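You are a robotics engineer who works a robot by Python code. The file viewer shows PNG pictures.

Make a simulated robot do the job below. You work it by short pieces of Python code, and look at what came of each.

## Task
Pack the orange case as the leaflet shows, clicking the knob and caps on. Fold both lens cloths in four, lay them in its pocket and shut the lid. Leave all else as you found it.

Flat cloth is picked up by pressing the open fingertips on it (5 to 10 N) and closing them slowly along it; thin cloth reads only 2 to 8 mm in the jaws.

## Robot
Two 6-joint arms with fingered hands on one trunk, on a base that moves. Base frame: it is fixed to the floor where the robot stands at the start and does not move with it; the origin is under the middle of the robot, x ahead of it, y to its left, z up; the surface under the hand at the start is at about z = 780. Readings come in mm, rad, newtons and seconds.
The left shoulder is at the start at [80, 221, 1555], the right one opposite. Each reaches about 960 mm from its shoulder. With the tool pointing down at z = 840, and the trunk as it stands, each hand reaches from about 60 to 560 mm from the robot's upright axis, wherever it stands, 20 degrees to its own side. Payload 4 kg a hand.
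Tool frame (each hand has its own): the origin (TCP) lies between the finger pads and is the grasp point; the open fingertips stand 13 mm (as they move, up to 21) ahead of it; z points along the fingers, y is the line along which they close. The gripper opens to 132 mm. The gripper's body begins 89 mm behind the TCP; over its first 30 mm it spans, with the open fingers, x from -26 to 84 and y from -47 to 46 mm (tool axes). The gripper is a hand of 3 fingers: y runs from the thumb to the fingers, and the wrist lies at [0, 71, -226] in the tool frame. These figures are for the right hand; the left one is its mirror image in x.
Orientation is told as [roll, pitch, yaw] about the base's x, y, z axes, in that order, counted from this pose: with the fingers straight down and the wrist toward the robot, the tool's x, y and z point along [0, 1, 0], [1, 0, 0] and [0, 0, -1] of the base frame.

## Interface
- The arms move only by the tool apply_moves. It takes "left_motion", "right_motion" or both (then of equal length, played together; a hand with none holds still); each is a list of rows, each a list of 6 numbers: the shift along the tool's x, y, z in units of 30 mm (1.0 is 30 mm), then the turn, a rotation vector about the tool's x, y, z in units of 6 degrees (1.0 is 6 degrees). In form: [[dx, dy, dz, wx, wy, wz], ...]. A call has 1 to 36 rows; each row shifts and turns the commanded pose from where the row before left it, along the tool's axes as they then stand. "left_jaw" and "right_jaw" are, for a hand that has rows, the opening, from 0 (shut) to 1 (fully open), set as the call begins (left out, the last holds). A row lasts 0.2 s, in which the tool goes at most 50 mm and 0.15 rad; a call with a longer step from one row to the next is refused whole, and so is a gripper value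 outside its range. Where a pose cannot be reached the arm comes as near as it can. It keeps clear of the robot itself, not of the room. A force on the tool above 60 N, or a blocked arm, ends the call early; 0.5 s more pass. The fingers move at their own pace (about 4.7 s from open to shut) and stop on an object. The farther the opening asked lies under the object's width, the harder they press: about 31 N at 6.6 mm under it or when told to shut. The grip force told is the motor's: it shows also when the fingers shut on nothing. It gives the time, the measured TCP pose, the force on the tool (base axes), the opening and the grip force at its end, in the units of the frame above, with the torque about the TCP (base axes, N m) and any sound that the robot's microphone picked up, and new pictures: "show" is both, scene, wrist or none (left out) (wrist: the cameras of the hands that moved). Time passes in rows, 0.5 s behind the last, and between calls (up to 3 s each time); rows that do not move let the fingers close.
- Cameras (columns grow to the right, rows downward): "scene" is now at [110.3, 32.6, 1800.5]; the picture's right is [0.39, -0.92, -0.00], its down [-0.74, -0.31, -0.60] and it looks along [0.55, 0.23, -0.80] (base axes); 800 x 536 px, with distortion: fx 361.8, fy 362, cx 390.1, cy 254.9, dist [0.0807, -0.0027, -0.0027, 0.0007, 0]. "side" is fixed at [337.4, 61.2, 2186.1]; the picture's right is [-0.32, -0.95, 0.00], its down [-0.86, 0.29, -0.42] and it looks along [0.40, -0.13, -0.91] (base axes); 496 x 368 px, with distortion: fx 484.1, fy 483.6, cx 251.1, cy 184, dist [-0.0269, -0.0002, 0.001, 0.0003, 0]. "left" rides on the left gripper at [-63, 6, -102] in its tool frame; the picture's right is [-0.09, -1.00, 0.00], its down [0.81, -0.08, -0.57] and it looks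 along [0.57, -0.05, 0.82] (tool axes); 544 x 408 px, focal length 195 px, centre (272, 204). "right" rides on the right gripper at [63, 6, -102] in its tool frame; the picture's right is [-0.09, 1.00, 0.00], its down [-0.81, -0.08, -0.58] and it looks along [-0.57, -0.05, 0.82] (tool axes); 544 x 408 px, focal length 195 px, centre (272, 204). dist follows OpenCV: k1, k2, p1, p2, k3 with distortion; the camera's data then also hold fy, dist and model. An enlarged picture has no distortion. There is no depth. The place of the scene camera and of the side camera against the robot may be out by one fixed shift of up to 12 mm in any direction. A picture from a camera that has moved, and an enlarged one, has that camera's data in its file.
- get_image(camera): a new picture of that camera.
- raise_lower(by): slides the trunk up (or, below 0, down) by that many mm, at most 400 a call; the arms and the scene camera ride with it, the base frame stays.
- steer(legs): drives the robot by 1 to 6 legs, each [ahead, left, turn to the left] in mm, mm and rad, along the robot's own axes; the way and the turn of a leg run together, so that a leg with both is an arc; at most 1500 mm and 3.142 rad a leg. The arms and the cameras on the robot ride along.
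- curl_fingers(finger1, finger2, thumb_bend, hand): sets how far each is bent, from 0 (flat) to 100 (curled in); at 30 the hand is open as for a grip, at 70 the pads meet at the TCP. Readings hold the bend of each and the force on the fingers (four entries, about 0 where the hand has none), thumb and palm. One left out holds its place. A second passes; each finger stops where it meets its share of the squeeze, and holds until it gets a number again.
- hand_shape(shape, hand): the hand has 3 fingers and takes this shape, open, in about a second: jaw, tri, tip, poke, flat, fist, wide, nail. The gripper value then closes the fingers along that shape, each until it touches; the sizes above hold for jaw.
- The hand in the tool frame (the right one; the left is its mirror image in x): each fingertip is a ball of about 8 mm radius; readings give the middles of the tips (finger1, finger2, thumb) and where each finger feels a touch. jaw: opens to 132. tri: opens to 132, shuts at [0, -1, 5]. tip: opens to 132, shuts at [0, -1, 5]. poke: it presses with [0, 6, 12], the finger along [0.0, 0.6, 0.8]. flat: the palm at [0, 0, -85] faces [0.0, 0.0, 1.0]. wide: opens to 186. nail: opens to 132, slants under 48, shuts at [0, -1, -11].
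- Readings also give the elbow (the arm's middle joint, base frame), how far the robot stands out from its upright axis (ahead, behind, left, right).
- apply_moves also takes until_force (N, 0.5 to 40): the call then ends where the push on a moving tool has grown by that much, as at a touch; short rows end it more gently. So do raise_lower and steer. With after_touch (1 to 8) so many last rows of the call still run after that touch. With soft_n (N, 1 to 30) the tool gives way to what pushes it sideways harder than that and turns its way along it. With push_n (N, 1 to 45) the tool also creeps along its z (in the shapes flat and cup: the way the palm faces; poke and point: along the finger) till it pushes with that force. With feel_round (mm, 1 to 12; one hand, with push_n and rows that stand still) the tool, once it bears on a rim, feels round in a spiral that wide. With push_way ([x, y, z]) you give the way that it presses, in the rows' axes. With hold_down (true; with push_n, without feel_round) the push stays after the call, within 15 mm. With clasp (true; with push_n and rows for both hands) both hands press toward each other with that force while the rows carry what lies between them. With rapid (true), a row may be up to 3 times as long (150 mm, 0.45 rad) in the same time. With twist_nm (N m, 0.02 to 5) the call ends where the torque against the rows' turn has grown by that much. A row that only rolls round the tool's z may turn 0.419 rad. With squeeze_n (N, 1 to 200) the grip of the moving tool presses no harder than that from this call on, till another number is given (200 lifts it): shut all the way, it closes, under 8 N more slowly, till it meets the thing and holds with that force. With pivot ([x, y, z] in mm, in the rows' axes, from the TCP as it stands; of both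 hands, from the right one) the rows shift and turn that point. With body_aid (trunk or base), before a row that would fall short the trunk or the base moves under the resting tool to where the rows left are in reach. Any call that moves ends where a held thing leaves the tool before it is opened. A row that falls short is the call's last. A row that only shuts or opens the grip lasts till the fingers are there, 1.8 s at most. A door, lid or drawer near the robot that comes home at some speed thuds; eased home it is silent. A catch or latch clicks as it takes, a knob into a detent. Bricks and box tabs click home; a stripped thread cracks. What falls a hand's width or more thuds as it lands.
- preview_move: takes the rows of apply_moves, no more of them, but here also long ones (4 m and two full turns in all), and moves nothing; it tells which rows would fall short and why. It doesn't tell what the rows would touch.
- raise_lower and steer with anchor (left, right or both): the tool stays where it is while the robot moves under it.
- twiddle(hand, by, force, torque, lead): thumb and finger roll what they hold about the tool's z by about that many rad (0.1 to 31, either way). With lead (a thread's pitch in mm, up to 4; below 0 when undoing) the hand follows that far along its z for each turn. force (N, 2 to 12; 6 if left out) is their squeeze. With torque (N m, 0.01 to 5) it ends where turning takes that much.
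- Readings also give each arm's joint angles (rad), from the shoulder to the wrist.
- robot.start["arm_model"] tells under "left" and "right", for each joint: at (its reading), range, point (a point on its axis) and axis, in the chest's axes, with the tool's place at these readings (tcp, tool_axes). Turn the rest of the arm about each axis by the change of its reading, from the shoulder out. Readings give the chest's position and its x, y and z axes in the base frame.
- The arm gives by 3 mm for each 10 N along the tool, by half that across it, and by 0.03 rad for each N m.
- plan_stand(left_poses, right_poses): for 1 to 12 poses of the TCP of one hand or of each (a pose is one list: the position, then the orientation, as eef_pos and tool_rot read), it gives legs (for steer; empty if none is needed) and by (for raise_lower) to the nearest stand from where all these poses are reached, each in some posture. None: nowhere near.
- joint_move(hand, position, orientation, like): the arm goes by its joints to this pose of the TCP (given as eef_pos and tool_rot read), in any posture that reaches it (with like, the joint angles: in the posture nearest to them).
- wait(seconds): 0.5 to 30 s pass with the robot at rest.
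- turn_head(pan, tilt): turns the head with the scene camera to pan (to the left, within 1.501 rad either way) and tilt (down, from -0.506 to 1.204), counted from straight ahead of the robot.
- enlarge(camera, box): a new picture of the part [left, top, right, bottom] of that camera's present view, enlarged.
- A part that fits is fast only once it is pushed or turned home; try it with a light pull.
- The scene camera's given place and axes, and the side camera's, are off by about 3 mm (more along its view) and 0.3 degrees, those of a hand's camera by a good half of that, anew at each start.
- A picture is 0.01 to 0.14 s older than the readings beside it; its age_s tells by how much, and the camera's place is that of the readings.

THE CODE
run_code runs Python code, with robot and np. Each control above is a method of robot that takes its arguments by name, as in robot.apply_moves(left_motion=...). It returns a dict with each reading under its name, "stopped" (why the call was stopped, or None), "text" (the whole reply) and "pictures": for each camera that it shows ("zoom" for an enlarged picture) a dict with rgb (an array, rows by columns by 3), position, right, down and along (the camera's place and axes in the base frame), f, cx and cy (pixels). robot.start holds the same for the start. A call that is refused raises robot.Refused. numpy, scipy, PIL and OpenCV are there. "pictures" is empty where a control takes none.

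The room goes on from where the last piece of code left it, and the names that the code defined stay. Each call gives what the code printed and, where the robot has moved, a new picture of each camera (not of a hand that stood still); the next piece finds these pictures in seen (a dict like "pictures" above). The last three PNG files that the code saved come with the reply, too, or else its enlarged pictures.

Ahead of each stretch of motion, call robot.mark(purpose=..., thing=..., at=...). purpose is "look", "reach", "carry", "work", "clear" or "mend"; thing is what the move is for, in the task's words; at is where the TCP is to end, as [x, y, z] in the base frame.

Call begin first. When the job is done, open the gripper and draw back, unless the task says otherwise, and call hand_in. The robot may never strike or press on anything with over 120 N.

Request:
begin()

```text
The code runs in /workdir/runs/start0.
time_s: 0.0
left_eef_pos: [442.7, 593.6, 942.2]
left_tool_rot: [0.0, 0.0, 0.0]
left_wrist_force: [0.0, 0.0, 0.0]
left_wrist_torque: [0.0, 0.0, 0.0]
left_gripper_width: 132.0
left_grasp_force: 0.1
left_shape: jaw
left_bend: [30.0, 30.0, 30.0]
left_finger forces: [0.0, 0.0, 0.0, 0.0, 0.0, 0.0]
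left_fingertips: [[-11.7, 74.0, 5.6], [12.1, 74.4, 4.6], [1.0, -74.8, 3.8]]
left_joint angles: [0.714, 0.579, 0.0, 0.829, -0.466, -1.932, -0.763]
left_elbow: [259.0, 376.0, 1262.0]
right_eef_pos: [568.4, -398.1, 942.8]
right_tool_rot: [0.0, 0.002, 0.0]
right_wrist_force: [0.0, 0.0, 0.0]
right_wrist_torque: [0.0, 0.0, 0.0]
right_gripper_width: 132.0
right_grasp_force: 0.1
right_shape: jaw
right_bend: [30.0, 30.0, 30.0]
right_finger forces: [0.0, 0.1, 0.0, 0.0, 0.0, 0.0]
right_fingertips: [[11.6, 73.9, 4.4], [-11.5, 73.8, 5.1], [0.3, -75.2, 3.4]]
right_joint angles: [0.309, 0.653, 0.0, 0.703, -0.218, -2.019, -0.337]
right_elbow: [325.0, -299.0, 1280.0]
trunk travel left (down, up): [-808.0, 32.0]
robot x, y, heading: [-0.3, 0.1, 0.003]
stands out: [700.0, 290.0, 650.0, 450.0]
chest position: [4.7, 0.8, 1555.1]
chest axes: [[1.0, 0.0, -0.003], [0.0, 1.0, -0.0005], [0.003, 0.0005, 1.0]]
head pan, tilt: [0.4, 0.925]
at 0 s; pictures: scene, right, left, side
```

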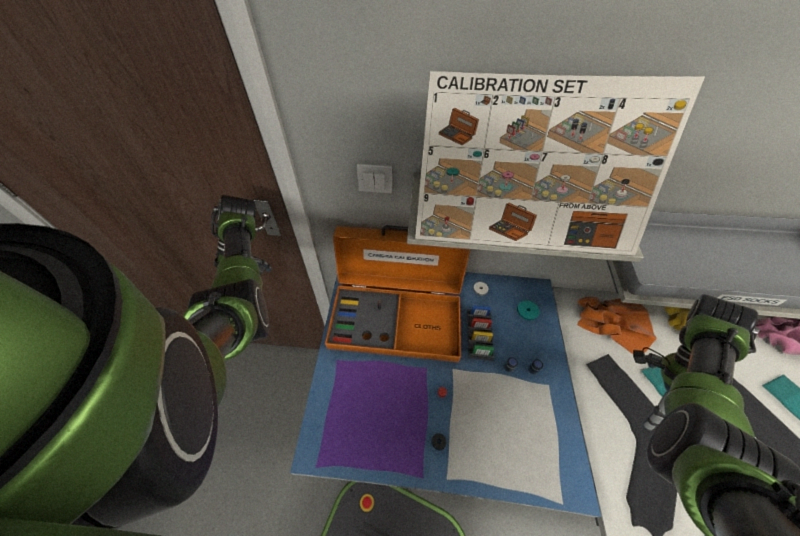

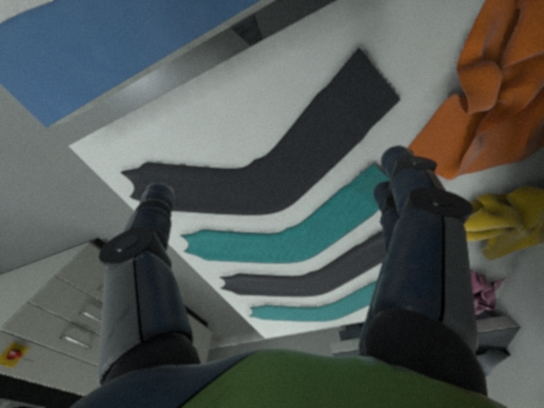

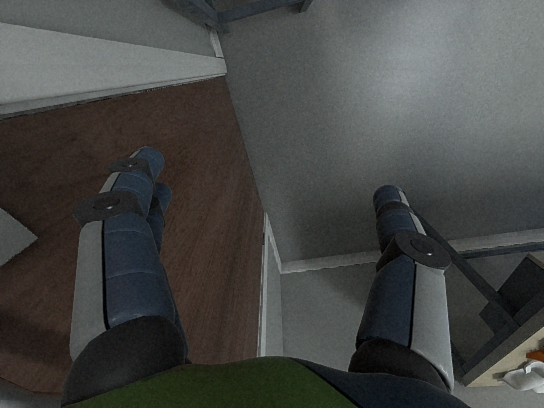

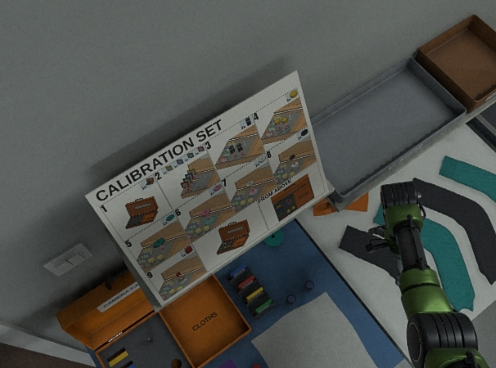

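```python
import cv2, os
from PIL import Image
print(robot.start.keys())
print({k:v for k,v in robot.start['pictures']['scene'].items() if k!='rgb'})
print(robot.start['arm_model'])
def zoom(cam,box,name=None):
    r=robot.enlarge(camera=cam,box=box)
    p=r['pictures']['zoom']
    if name: Image.fromarray(p['rgb']).save(name)
    return p
p=zoom('scene',[400,60,715,270],'a.png'); print(p['rgb'].shape,{k:v for k,v in p.items() if k!='rgb'})
p=zoom('scene',[310,220,570,400],'b.png')
p=zoom('scene',[280,340,620,530],'c.png')
```

```text
dict_keys(['stopped', 'text', 'time_s', 'left_eef_pos', 'left_tool_rot', 'left_wrist_force', 'left_wrist_torque', 'left_gripper_width', 'left_grasp_force', 'left_shape', 'left_bend', 'left_finger forces', 'left_fingertips', 'left_joint angles', 'left_elbow', 'right_eef_pos', 'right_tool_rot', 'right_wrist_force', 'right_wrist_torque', 'right_gripper_width', 'right_grasp_force', 'right_shape', 'right_bend', 'right_finger forces', 'right_fingertips', 'right_joint angles', 'right_elbow', 'trunk travel left (down, up)', 'robot x, y, heading', 'stands out', 'chest position', 'chest axes', 'head pan, tilt', 'pictures', 'arm_model'])
{'position': array([ 110.3,   32.6, 1800.5]), 'right': array([ 3.888e-01, -9.213e-01, -7.000e-04]), 'down': array([-0.7376, -0.3108, -0.5994]), 'along': array([ 0.552 ,  0.2336, -0.8004]), 'f': 361.8, 'cx': 390.1, 'cy': 254.9, 'fy': 362.0, 'dist': array([ 0.0807, -0.0027, -0.0027,  0.0007,  0.    ]), 'model': 'radial', 'age_s': 0.139}
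{'left': {'at': [0.71349, 0.57962, 0.0, 0.82938, -0.4653, -1.9326, -0.76271], 'range': [[-1.8675, 1.8675], [-1.15192, 2.16421], [0.0, 0.0], [0.03491, 2.56563], [-2.86234, 2.86234], [-2.00713, 2.00713], [-3.00197, 3.00197]], 'point': [[75.0, 219.9, 104.1], [75.3, 220.0, 0.5], [122.2, 260.4, -93.5], [255.5, 375.4, -291.8], [332.7, 442.1, -346.6], [506.3, 592.4, -383.5], [461.7, 592.4, -437.4]], 'axis': [[-0.003, -0.0005, 1.0], [0.6545, -0.7561, 0.0016], [0.0, 0.0, 0.0], [0.6545, -0.7561, 0.0016], [-0.7467, -0.6461, 0.1584], [0.5317, -0.7227, -0.4416], [0.6382, -0.0009, 0.7699]], 'slides': [False, False, False, False, False, False, False], 'tcp': [437.0, 592.6, -609.5], 'tool_axes': [[0.0004, 1.0, 0.0009], [1.0, -0.0004, 0.006], [0.006, 0.0009, -1.0]]}, 'right': {'at': [0.30962, 0.65188, 0.0, 0.70372, -0.21852, -2.01935, -0.33702], 'range': [[-1.8675, 1.8675], [-1.15192, 2.16421], [0.0, 0.0], [0.03491, 2.56563], [-2.86234, 2.86234], [-2.00713, 2.00713], [-3.00197, 3.00197]], 'point': [[75.0, -221.7, 103.9], [75.3, -221.7, 0.3], [140.6, -242.4, -89.0], [321.6, -300.0, -274.1], [415.9, -330.1, -334.3], [632.4, -399.3, -383.3], [587.7, -399.2, -437.1]], 'axis': [[0.003, 0.0005, -1.0], [-0.3046, -0.9525, -0.0014], [0.0, 0.0, 0.0], [-0.3046, -0.9525, -0.0014], [0.9311, -0.2975, -0.2109], [-0.2539, -0.944, 0.2106], [-0.6396, 0.0006, -0.7687]], 'slides': [False, False, False, False, False, False, False], 'tcp': [562.7, -399.1, -609.2], 'tool_axes': [[-0.0003, 1.0, 0.001], [1.0, 0.0003, 0.0042], [0.0042, 0.001, -1.0]]}}
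(538, 800, 3) {'position': array([ 110.3,   32.6, 1800.5]), 'right': array([ 3.888e-01, -9.213e-01, -7.000e-04]), 'down': array([-0.7376, -0.3108, -0.5994]), 'along': array([ 0.552 ,  0.2336, -0.8004]), 'f': 949.4, 'cx': -15.5, 'cy': 497.8, 'age_s': 0.139}
at 0 s; pictures: a.png, b.png, c.png
```

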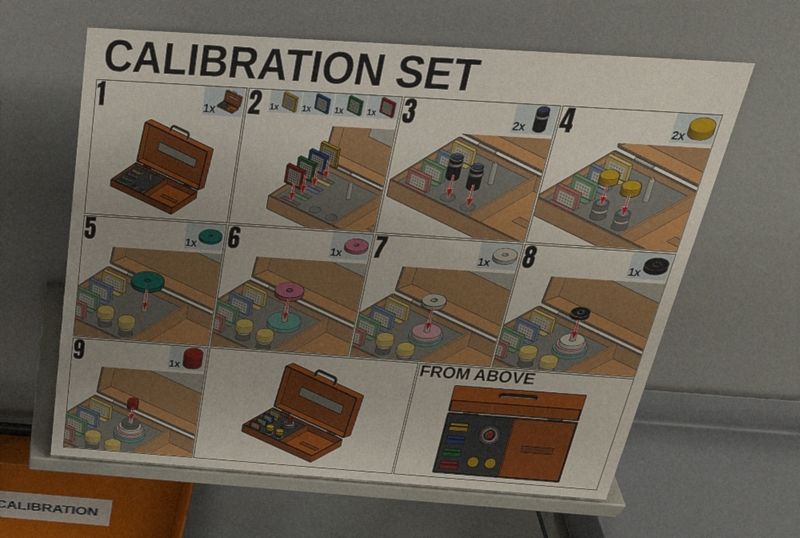

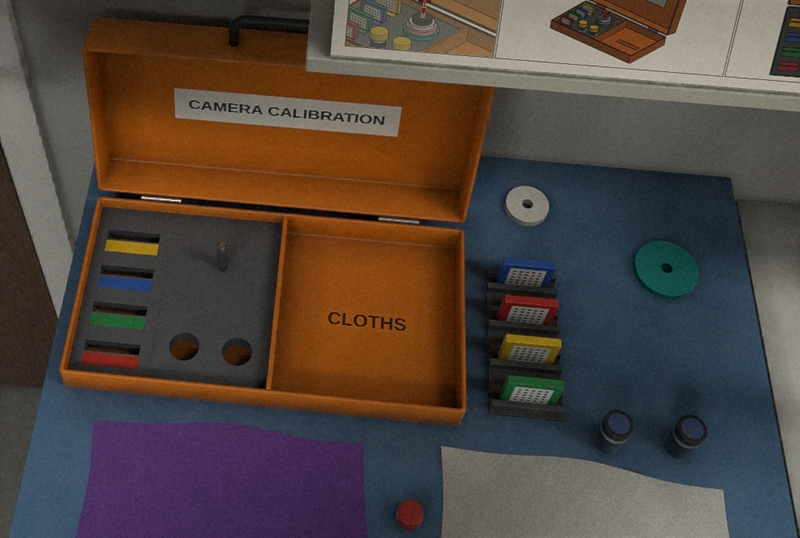

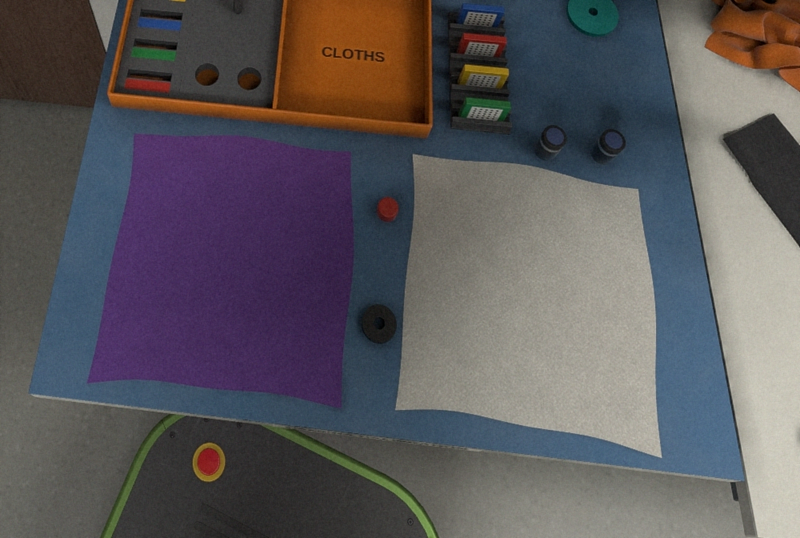

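```python
p=zoom('scene',[425,88,560,155],'a.png')
p=zoom('scene',[545,92,695,165],'b.png')
p=zoom('scene',[415,142,550,205],'c.png')
```

```text
at 0 s; pictures: a.png, b.png, c.png
```

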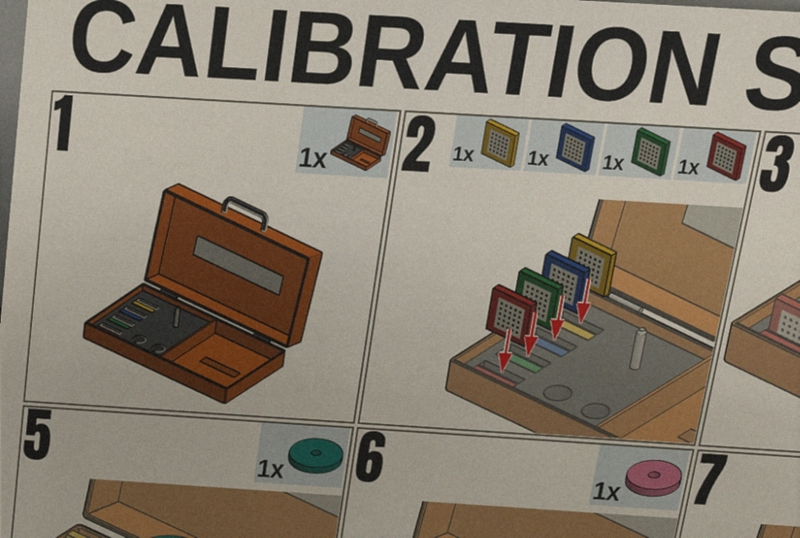

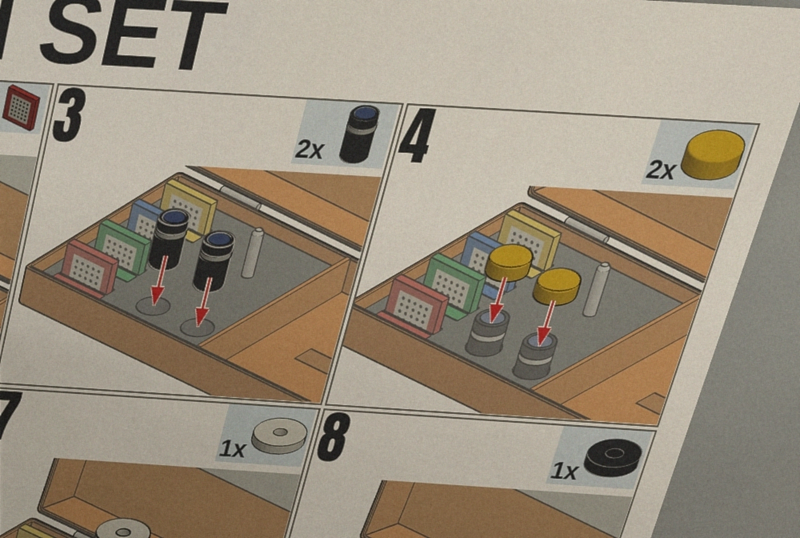

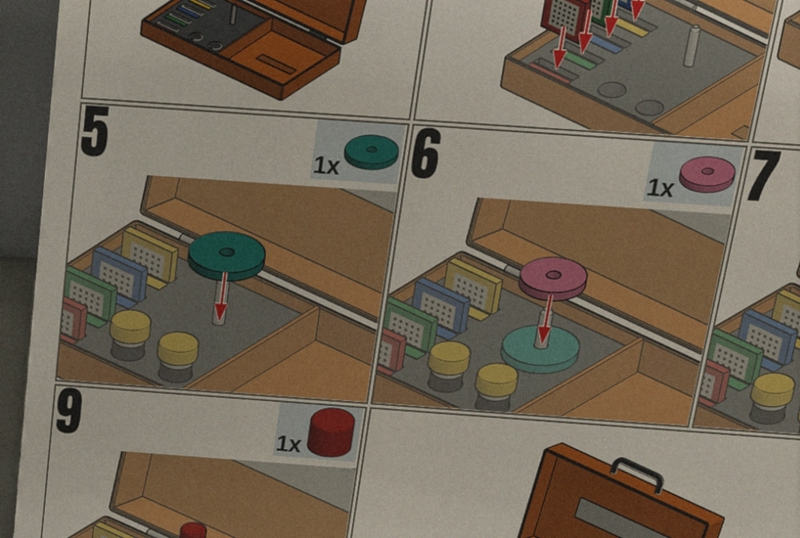

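```python
p=zoom('scene',[530,145,675,212],'a.png')
p=zoom('scene',[412,190,552,250],'b.png')
p=zoom('scene',[545,195,655,258],'c.png')
```

```text
at 0 s; pictures: a.png, b.png, c.png
```

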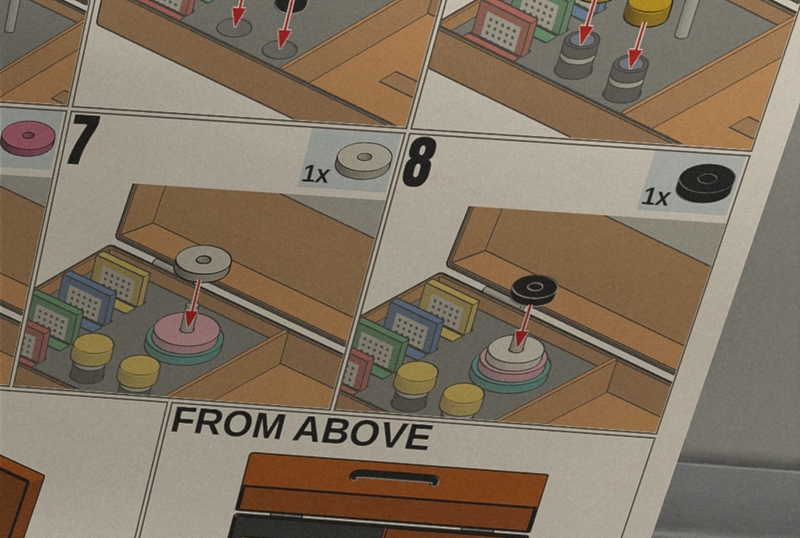

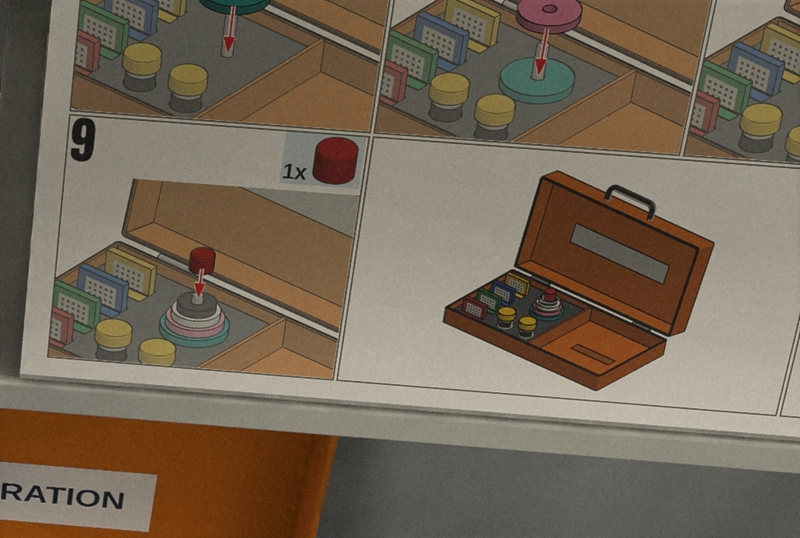

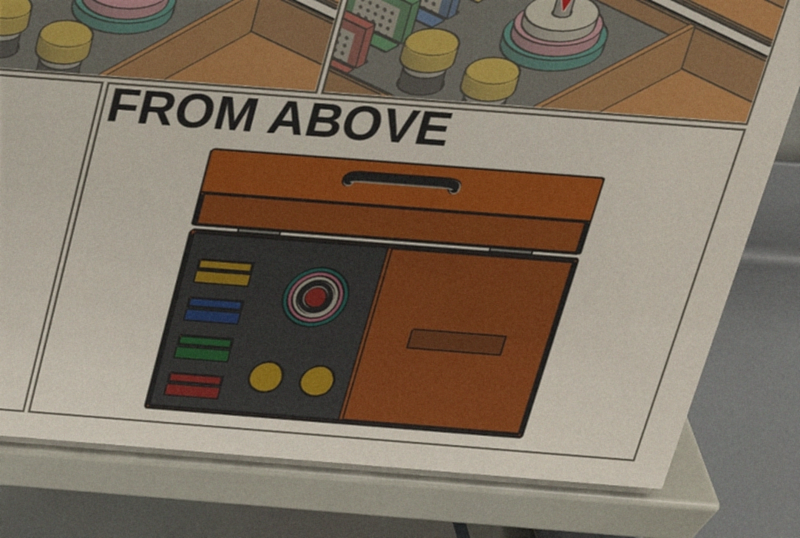

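```python
p=zoom('side',[280,0,496,230],'a.png')
p=zoom('side',[40,220,340,368],'b.png')
p=zoom('scene',[540,210,800,400],'c.png')
```

```text
at 0 s; pictures: a.png, b.png, c.png
```

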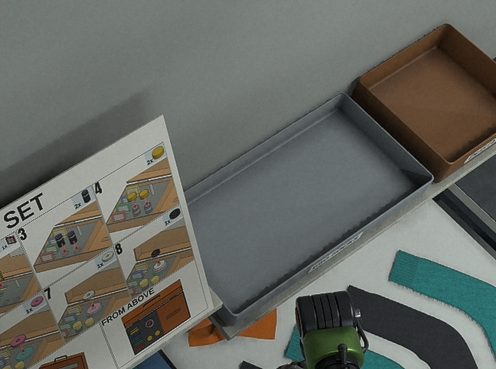

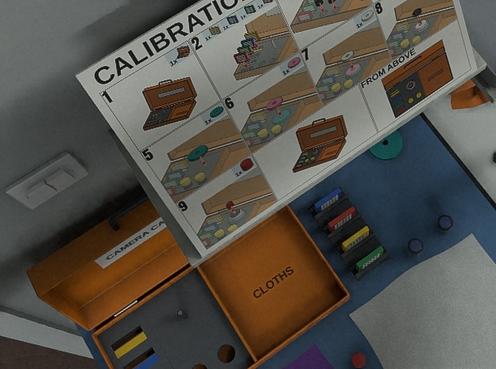

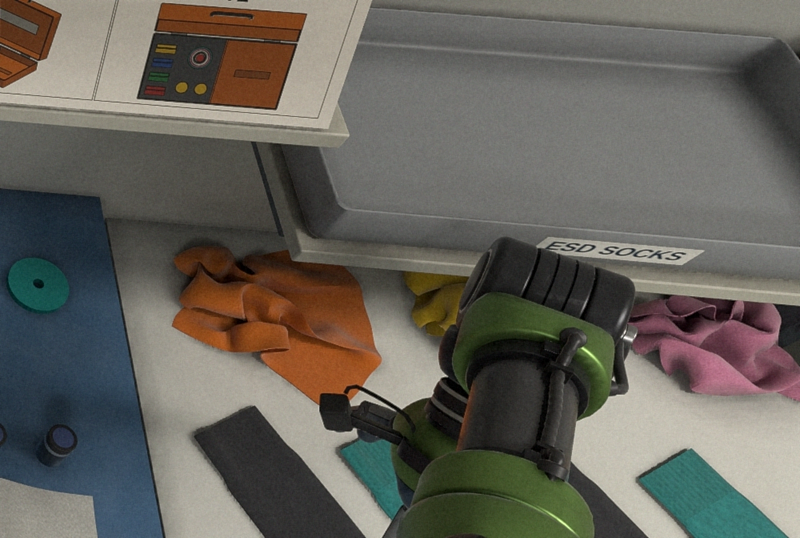

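```python
from scipy.spatial.transform import Rotation as Rot
np.set_printoptions(precision=1,suppress=True,linewidth=160)
def ray(p,u,v):
    f=p['f']; fy=p.get('fy',f)
    if 'dist' in p and p['dist'] is not None:
        K=np.array([[f,0,p['cx']],[0,fy,p['cy']],[0,0,1.]])
        x,y=cv2.undistortPoints(np.array([[[u,v]]],float),K,np.array(p['dist'],float))[0,0]
    else:
        x=(u-p['cx'])/f; y=(v-p['cy'])/fy
    d=np.array(p['along'])+x*np.array(p['right'])+y*np.array(p['down'])
    return np.array(p['position'],float), d/np.linalg.norm(d)
def bp(p,u,v,z):
    o,d=ray(p,u,v); return o+d*(z-o[2])/d[2]
def proj(p,X):
    X=np.atleast_2d(np.array(X,float))-np.array(p['position'])
    c=np.stack([X@p['right'],X@p['down'],X@p['along']],1)
    f=p['f']; fy=p.get('fy',f)
    K=np.array([[f,0,p['cx']],[0,fy,p['cy']],[0,0,1.]])
    d=np.array(p['dist'],float) if 'dist' in p else np.zeros(5)
    uv,_=cv2.projectPoints(c,np.zeros(3),np.zeros(3),K,d)
    return uv[:,0,:]
def tri(*obs):
    A=np.zeros((3,3));b=np.zeros(3);rs=[]
    for p,u,v in obs:
        o,d=ray(p,u,v); M=np.eye(3)-np.outer(d,d); A+=M;b+=M@o; rs.append((o,M))
    X=np.linalg.solve(A,b)
    return X,[round(float(np.linalg.norm(M@(X-o))),1) for o,M in rs]
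S0=robot.start['pictures']['scene']; D0=robot.start['pictures']['side']
for n,(u,v) in dict(tFL=(292,473),tFR=(601,516),tBR=(551,281),cFL=(326,348),cFR=(461,362),knob=(442,392),black=(438,441),white=(481,288),teal=(528,310)).items():
    print(n,bp(S0,u,v,780))
print(tri((S0,442,391),(D0,257,362)))
print(tri((S0,528,309),(D0,274,238)))
p=zoom('scene',[280,440,640,536],'a.png')
p=zoom('right',[0,0,360,270],'b.png')
p=zoom('left',[380,200,544,408],'c.png')
```

```text
tFL [125.3 293.4 780. ]
tFR [ 330.8 -377.2  780. ]
tBR [ 920.1 -199.4  780. ]
cFL [425.7 371.1 780. ]
cFR [539.7  -5.6 780. ]
knob [439.3  19.1 780. ]
black [322.9  -7.1 780. ]
white [804.7   2.9 780. ]
teal [ 782.7 -150.4  780. ]
(array([432.1,  16.6, 810.8]), [3.7, 3.7])
(array([ 731.1, -136.9,  863.3]), [1.9, 1.9])
at 0 s; pictures: a.png, b.png, c.png
```

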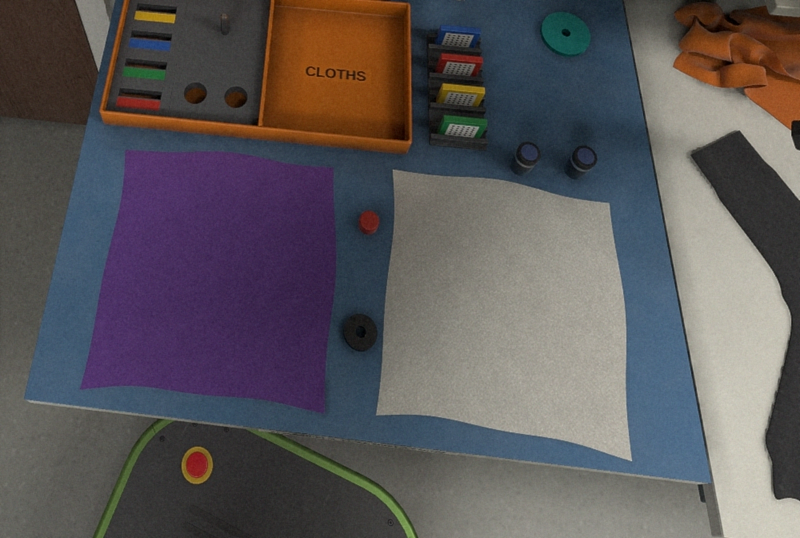

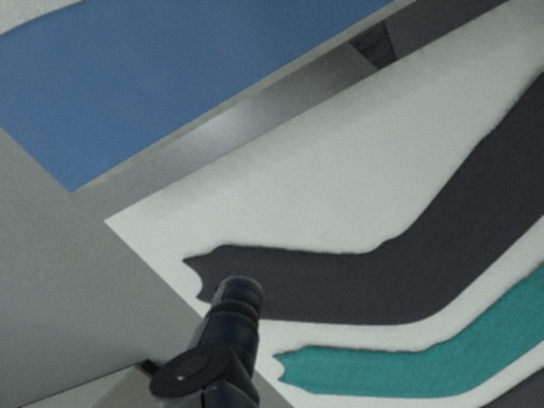

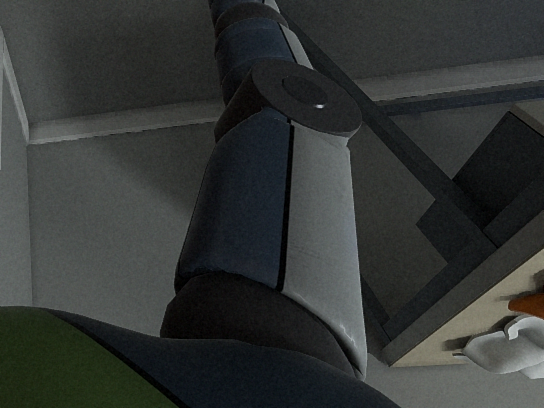

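```python
R0=robot.start['pictures']['right']; L0=robot.start['pictures']['left']
print(tri((S0,601,516),(R0,48,126)))
def bright(p,g=1.6):
    return np.clip((p['rgb']/255.)**(1/g)*255,0,255).astype(np.uint8)
p=zoom('scene',[320,215,480,320]); Image.fromarray(bright(p)).save('a.png')
p=zoom('scene',[440,240,600,350]); Image.fromarray(bright(p)).save('b.png')
p=zoom('side',[40,230,220,368]); Image.fromarray(bright(p)).resize((992,736),Image.LANCZOS).save('c.png')
```

```text
(array([ 322.3, -363.7,  818.4]), [1.7, 1.7])
at 0 s; pictures: a.png, b.png, c.png
```

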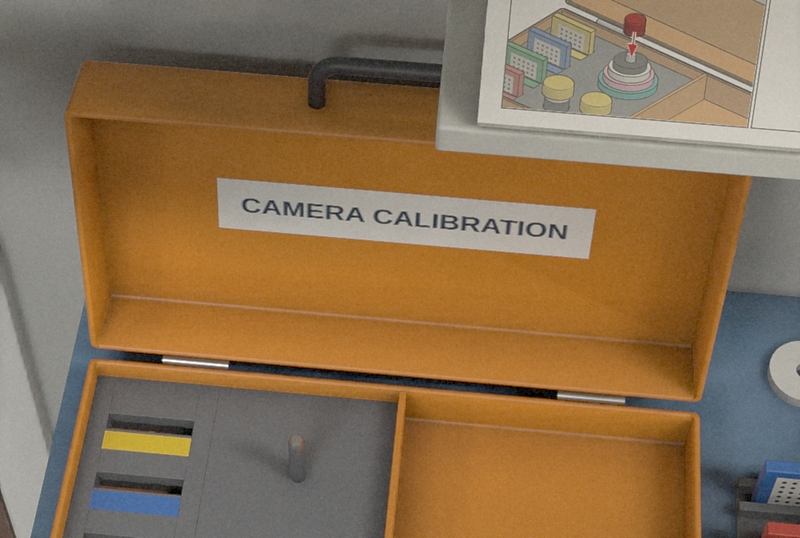

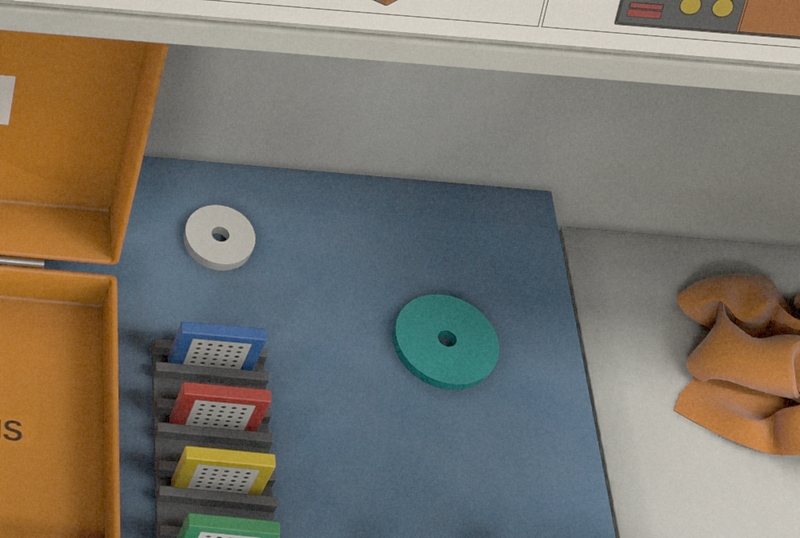

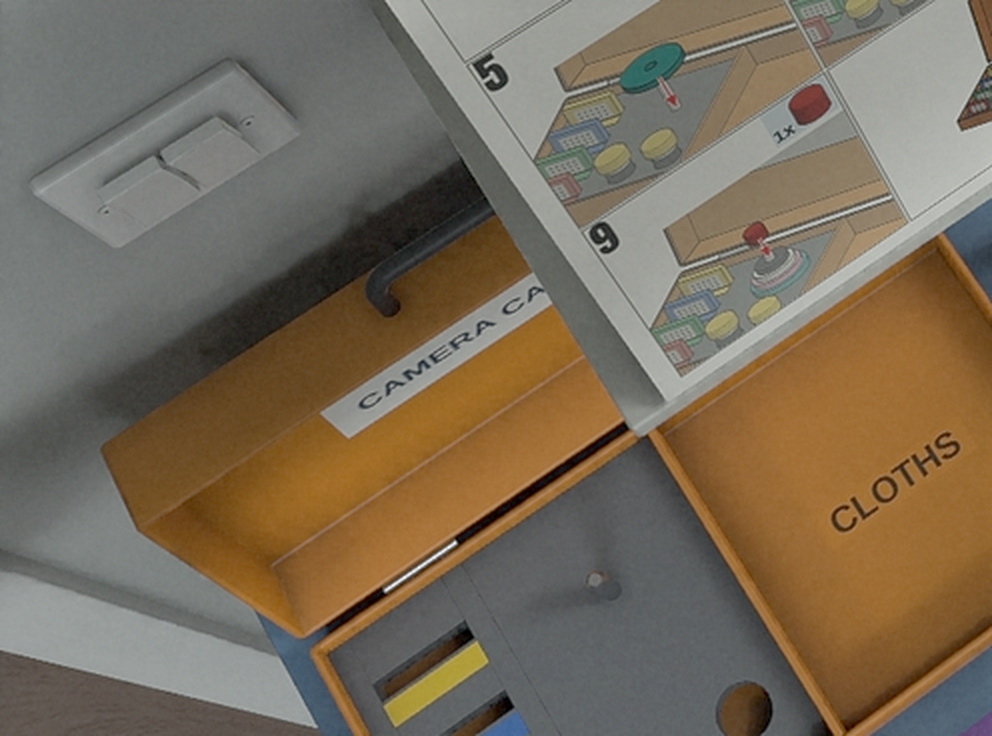

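```python
robot.mark(purpose="look",thing="pink disc and yellow caps",at=[568,-398,943])
r=robot.turn_head(pan=-0.9,tilt=0.7)
S1=r['pictures']['scene']; print(r['text'][-400:])
```

```text
8, 5.1], [0.3, -75.2, 3.4]]
right_joint angles: [0.309, 0.654, 0.0, 0.7, -0.218, -2.019, -0.337]
right_elbow: [326.0, -299.0, 1281.0]
trunk travel left (down, up): [-808.0, 32.0]
robot x, y, heading: [-0.3, 0.1, 0.003]
stands out: [700.0, 290.0, 650.0, 450.0]
chest position: [4.7, 0.8, 1555.1]
chest axes: [[1.0, 0.0, -0.003], [0.0, 1.0, -0.0005], [0.003, 0.0005, 1.0]]
head pan, tilt: [-0.901, 0.7]
at 2 s; pictures: scene, side
```

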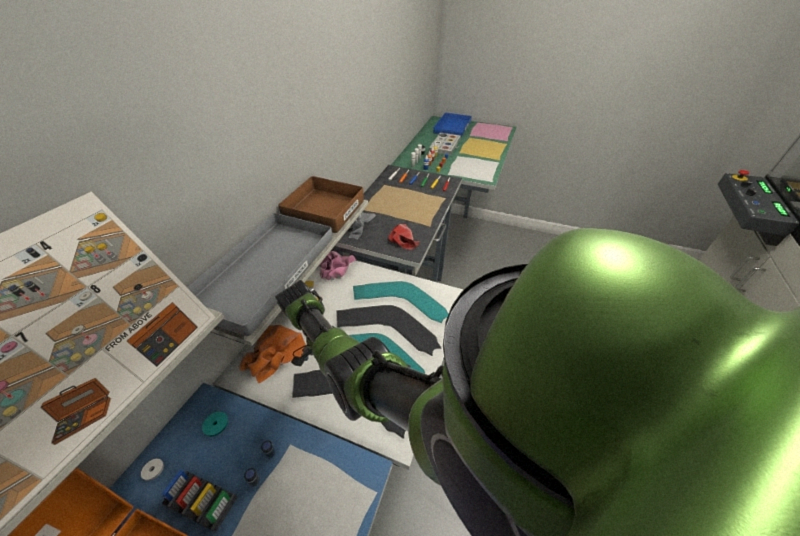

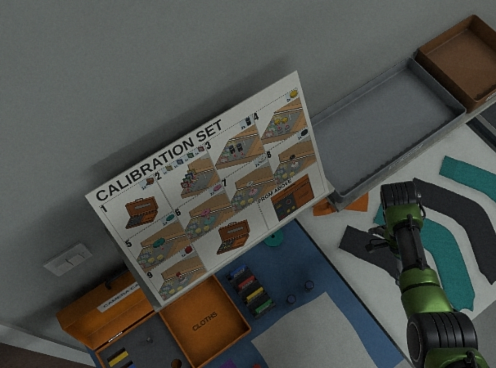

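```python
p=zoom('scene',[385,105,525,200],'a.png')
p=zoom('scene',[310,160,480,290],'b.png')
p=zoom('scene',[0,370,260,536],'c.png')
```

```text
at 2 s; pictures: a.png, b.png, c.png
```

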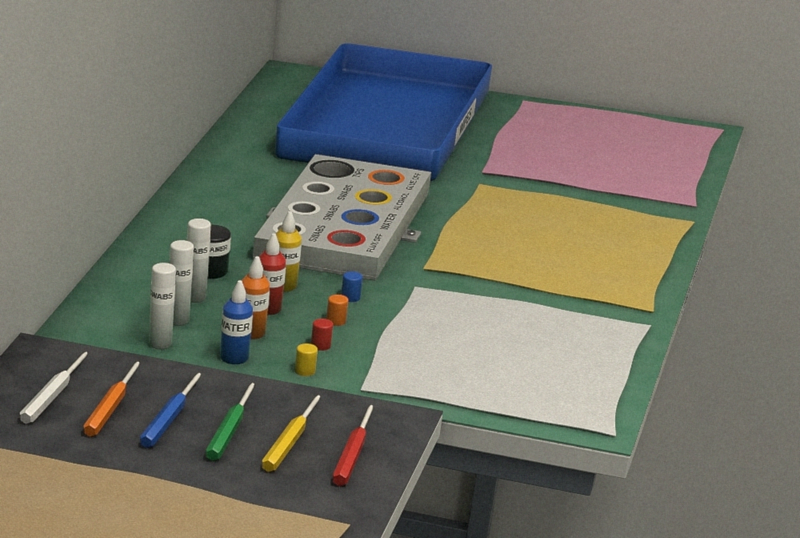

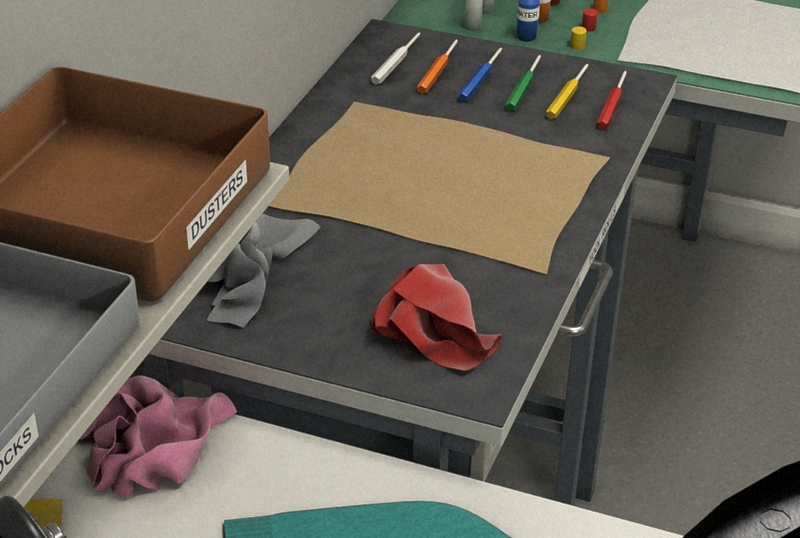

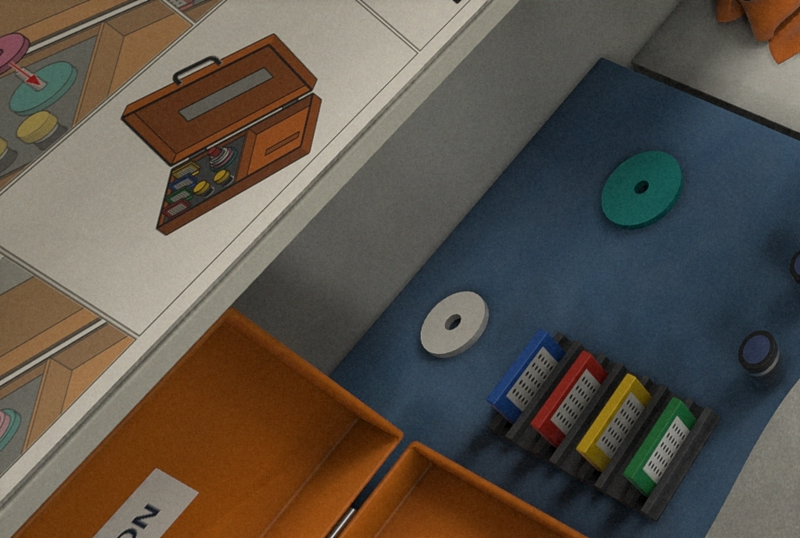

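```python
robot.mark(purpose="look",thing="pink disc and yellow caps",at=[568,-398,943])
r=robot.turn_head(pan=0.3,tilt=1.15)
S2=r['pictures']['scene']; print({k:v for k,v in S2.items() if k!='rgb'})
p=zoom('scene',[340,360,500,420]); Image.fromarray(bright(p)).save('a.png')
```

```text
{'position': array([  96.9,   20. , 1784. ]), 'right': array([ 0.3, -1. , -0. ]), 'down': array([-0.9, -0.3, -0.4]), 'along': array([ 0.4,  0.1, -0.9]), 'f': 361.8, 'cx': 390.1, 'cy': 254.9, 'fy': 362.0, 'dist': array([ 0.1, -0. , -0. ,  0. ,  0. ]), 'model': 'radial', 'age_s': 0.112}
at 4 s; pictures: scene, side, a.png
```

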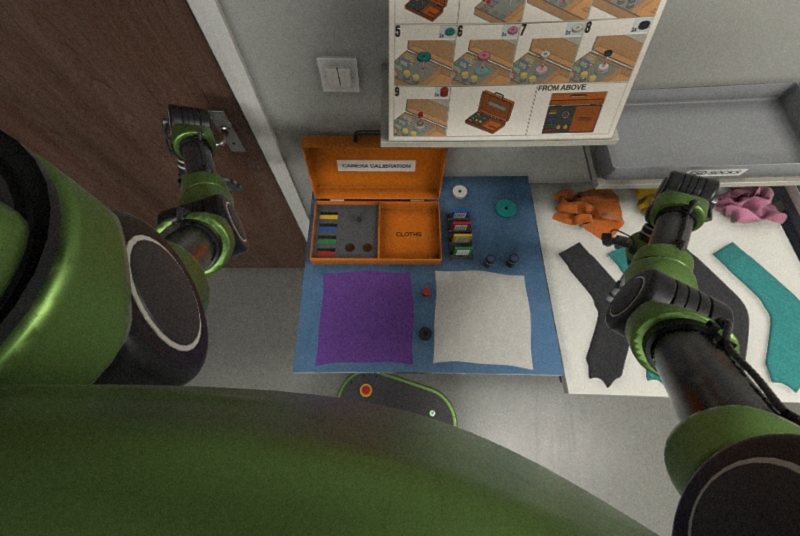

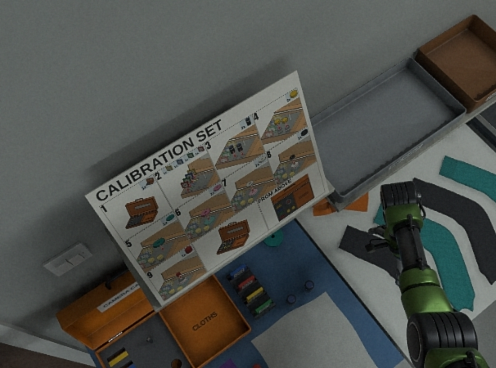

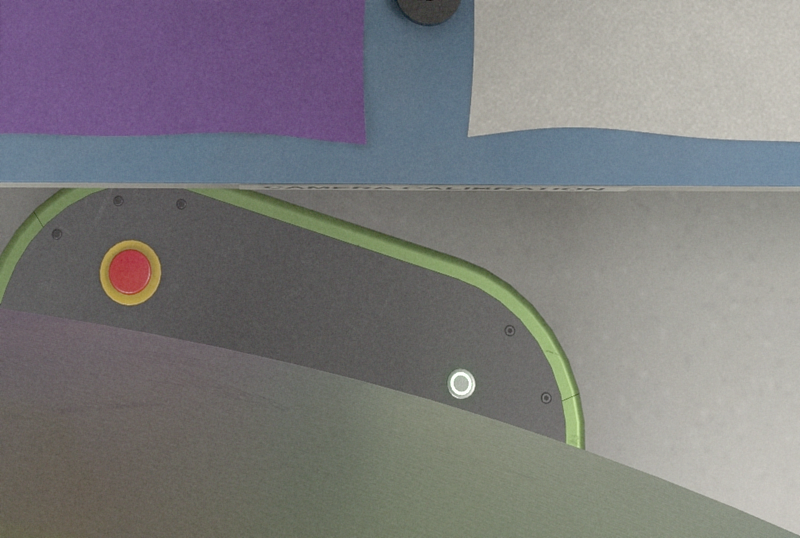

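```python
robot.mark(purpose="look",thing="pink disc and yellow caps",at=[568,-398,943])
r=robot.turn_head(pan=1.5,tilt=0.45)
S3=r['pictures']['scene']
```

```text
at 5 s; pictures: scene, side
```

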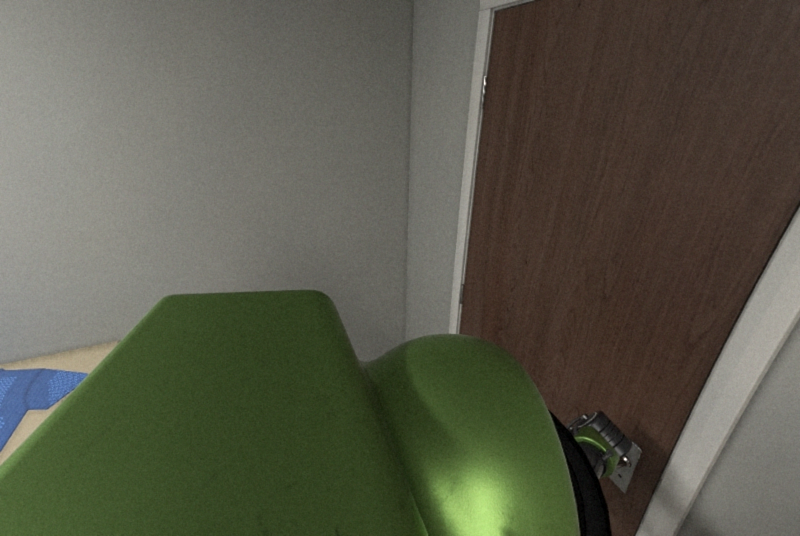

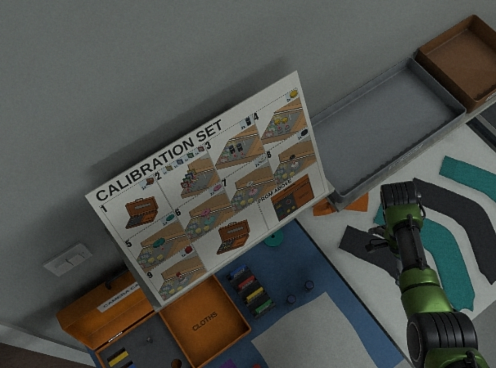

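```python
for n,(u,v) in dict(wallcorner=(283,272),wall=(544,243),leg=(412,210)).items(): print(n,bp(L0,u,v,0))
for n,(u,v) in dict(c1=(465,385),c2=(544,328)).items(): print(n,bp(L0,u,v,780), ray(L0,u,v))
print(bp(S3,118,342,780),bp(S3,0,365,780))
for n,(u,v) in dict(cab=(97,242),cab2=(0,275),cab3=(210,330)).items(): print(n,bp(R0,u,v,0))
p=zoom('right',[0,220,250,408]); Image.fromarray(bright(p)).save('a.png')
p=zoom('left',[400,230,544,408]); Image.fromarray(bright(p)).save('b.png')
p=zoom('scene',[0,320,160,470]); Image.fromarray(bright(p)).save('c.png')
```

```text
wallcorner [ 220.1 1968.6    0. ]
wall [-1713.2  1433.4     0. ]
leg [-555.3 1224.8    0. ]
c1 [-577.7 1678.3  780. ] (array([ 448.6,  531.1, 1044.7]), array([-0.7,  0.7, -0.2]))
c2 [-420.7 1093.2  780. ] (array([ 448.6,  531.1, 1044.7]), array([-0.8,  0.5, -0.2]))
[-1059.1  1509.2   780. ] [-1415.7  1410.9   780. ]
cab [ -853.1 -1296.3     0. ]
cab2 [-1958.7 -1609.5     0. ]
cab3 [ -409.4 -2839.5     0. ]
at 5 s; pictures: a.png, b.png, c.png
```

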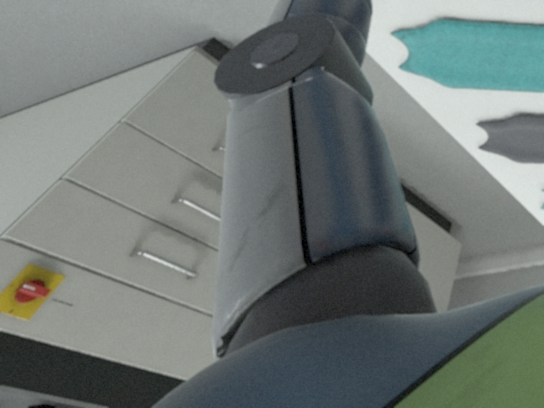

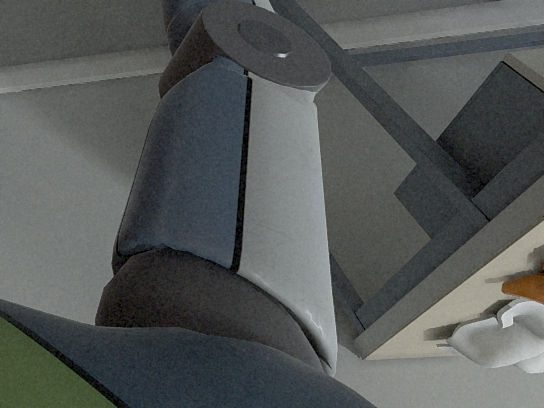

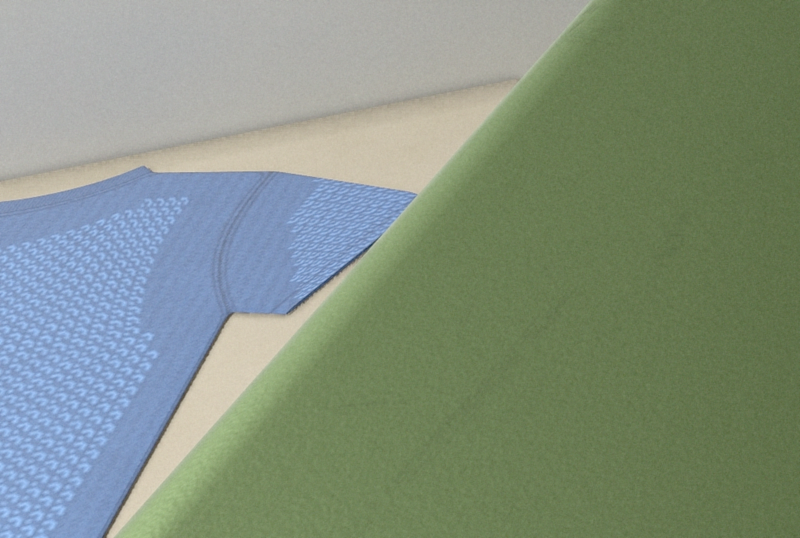

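```python
robot.mark(purpose="look",thing="pink disc and yellow caps",at=[180,-290,943])
r=robot.turn_head(pan=0.0,tilt=0.85)
r=robot.steer(legs=[[-520,-100,0.295]])
S4=r['pictures']['scene']; print(r['text'])
```

```text
time_s: 11.1
left_eef_pos: [-234.8, 520.9, 942.4]
left_tool_rot: [0.0, 0.0, 0.283]
left_wrist_force: [-0.1, -0.1, -1.1]
left_wrist_torque: [0.0, 0.0, 0.01]
left_gripper_width: 132.0
left_grasp_force: 0.1
left_shape: jaw
left_bend: [30.0, 30.0, 30.0]
left_finger forces: [0.0, 0.0, 0.0, 0.1, 0.0, 0.0]
left_fingertips: [[-11.7, 74.0, 5.6], [12.1, 74.4, 4.6], [1.0, -74.8, 3.8]]
left_joint angles: [0.714, 0.579, 0.0, 0.827, -0.466, -1.932, -0.763]
left_elbow: [-349.0, 261.0, 1262.0]
right_eef_pos: [163.4, -396.1, 943.3]
right_tool_rot: [0.0, 0.002, 0.283]
right_wrist_force: [-0.1, -0.3, 0.0]
right_wrist_torque: [0.04, 0.01, 0.0]
right_gripper_width: 132.0
right_grasp_force: 0.0
right_shape: jaw
right_bend: [30.0, 30.0, 30.0]
right_finger forces: [0.1, 0.1, 0.1, 0.1, 0.0, 0.0]
right_fingertips: [[11.6, 73.9, 4.4], [-11.5, 73.8, 5.1], [0.3, -75.2, 3.4]]
right_joint angles: [0.309, 0.653, 0.0, 0.702, -0.22, -2.019, -0.337]
right_elbow: [-96.0, -369.0, 1281.0]
trunk travel left (down, up): [-808.0, 32.0]
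robot x, y, heading: [-495.8, -171.6, 0.284]
stands out: [700.0, 290.0, 650.0, 450.0]
chest position: [-489.7, -170.7, 1555.1]
chest axes: [[0.9601, 0.2795, -0.0021], [-0.2795, 0.9601, -0.0003], [0.002, 0.0009, 1.0]]
head pan, tilt: [-0.002, 0.852]
at 11 s; pictures: scene, right, left, side
```

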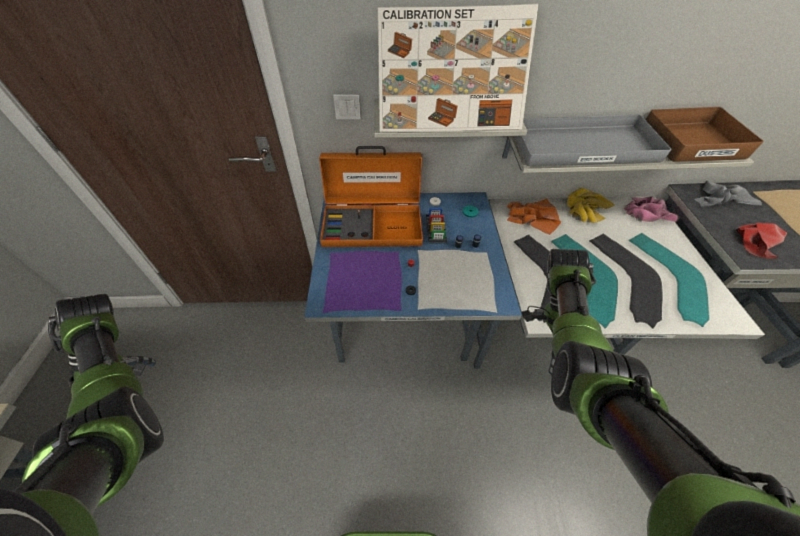

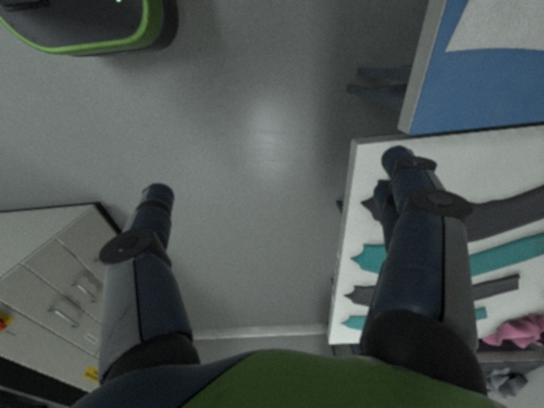

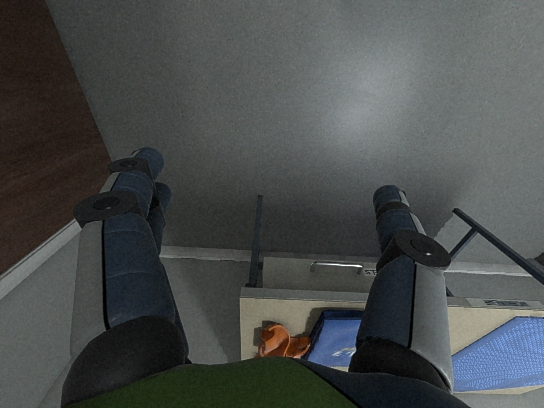

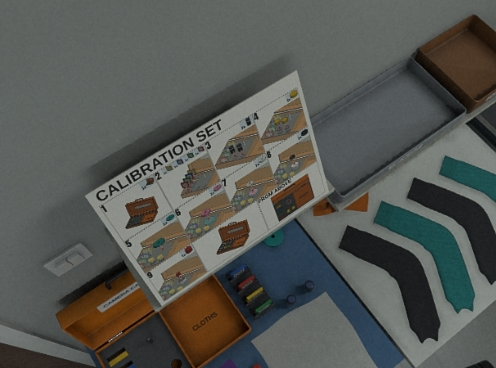

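```python
p=zoom('scene',[295,270,535,390]); Image.fromarray(bright(p)).save('a.png')
p=zoom('scene',[305,135,505,270]); Image.fromarray(bright(p)).save('b.png')
p=zoom('scene',[480,95,800,310]); Image.fromarray(bright(p)).save('c.png')
```

```text
at 11 s; pictures: a.png, b.png, c.png
```

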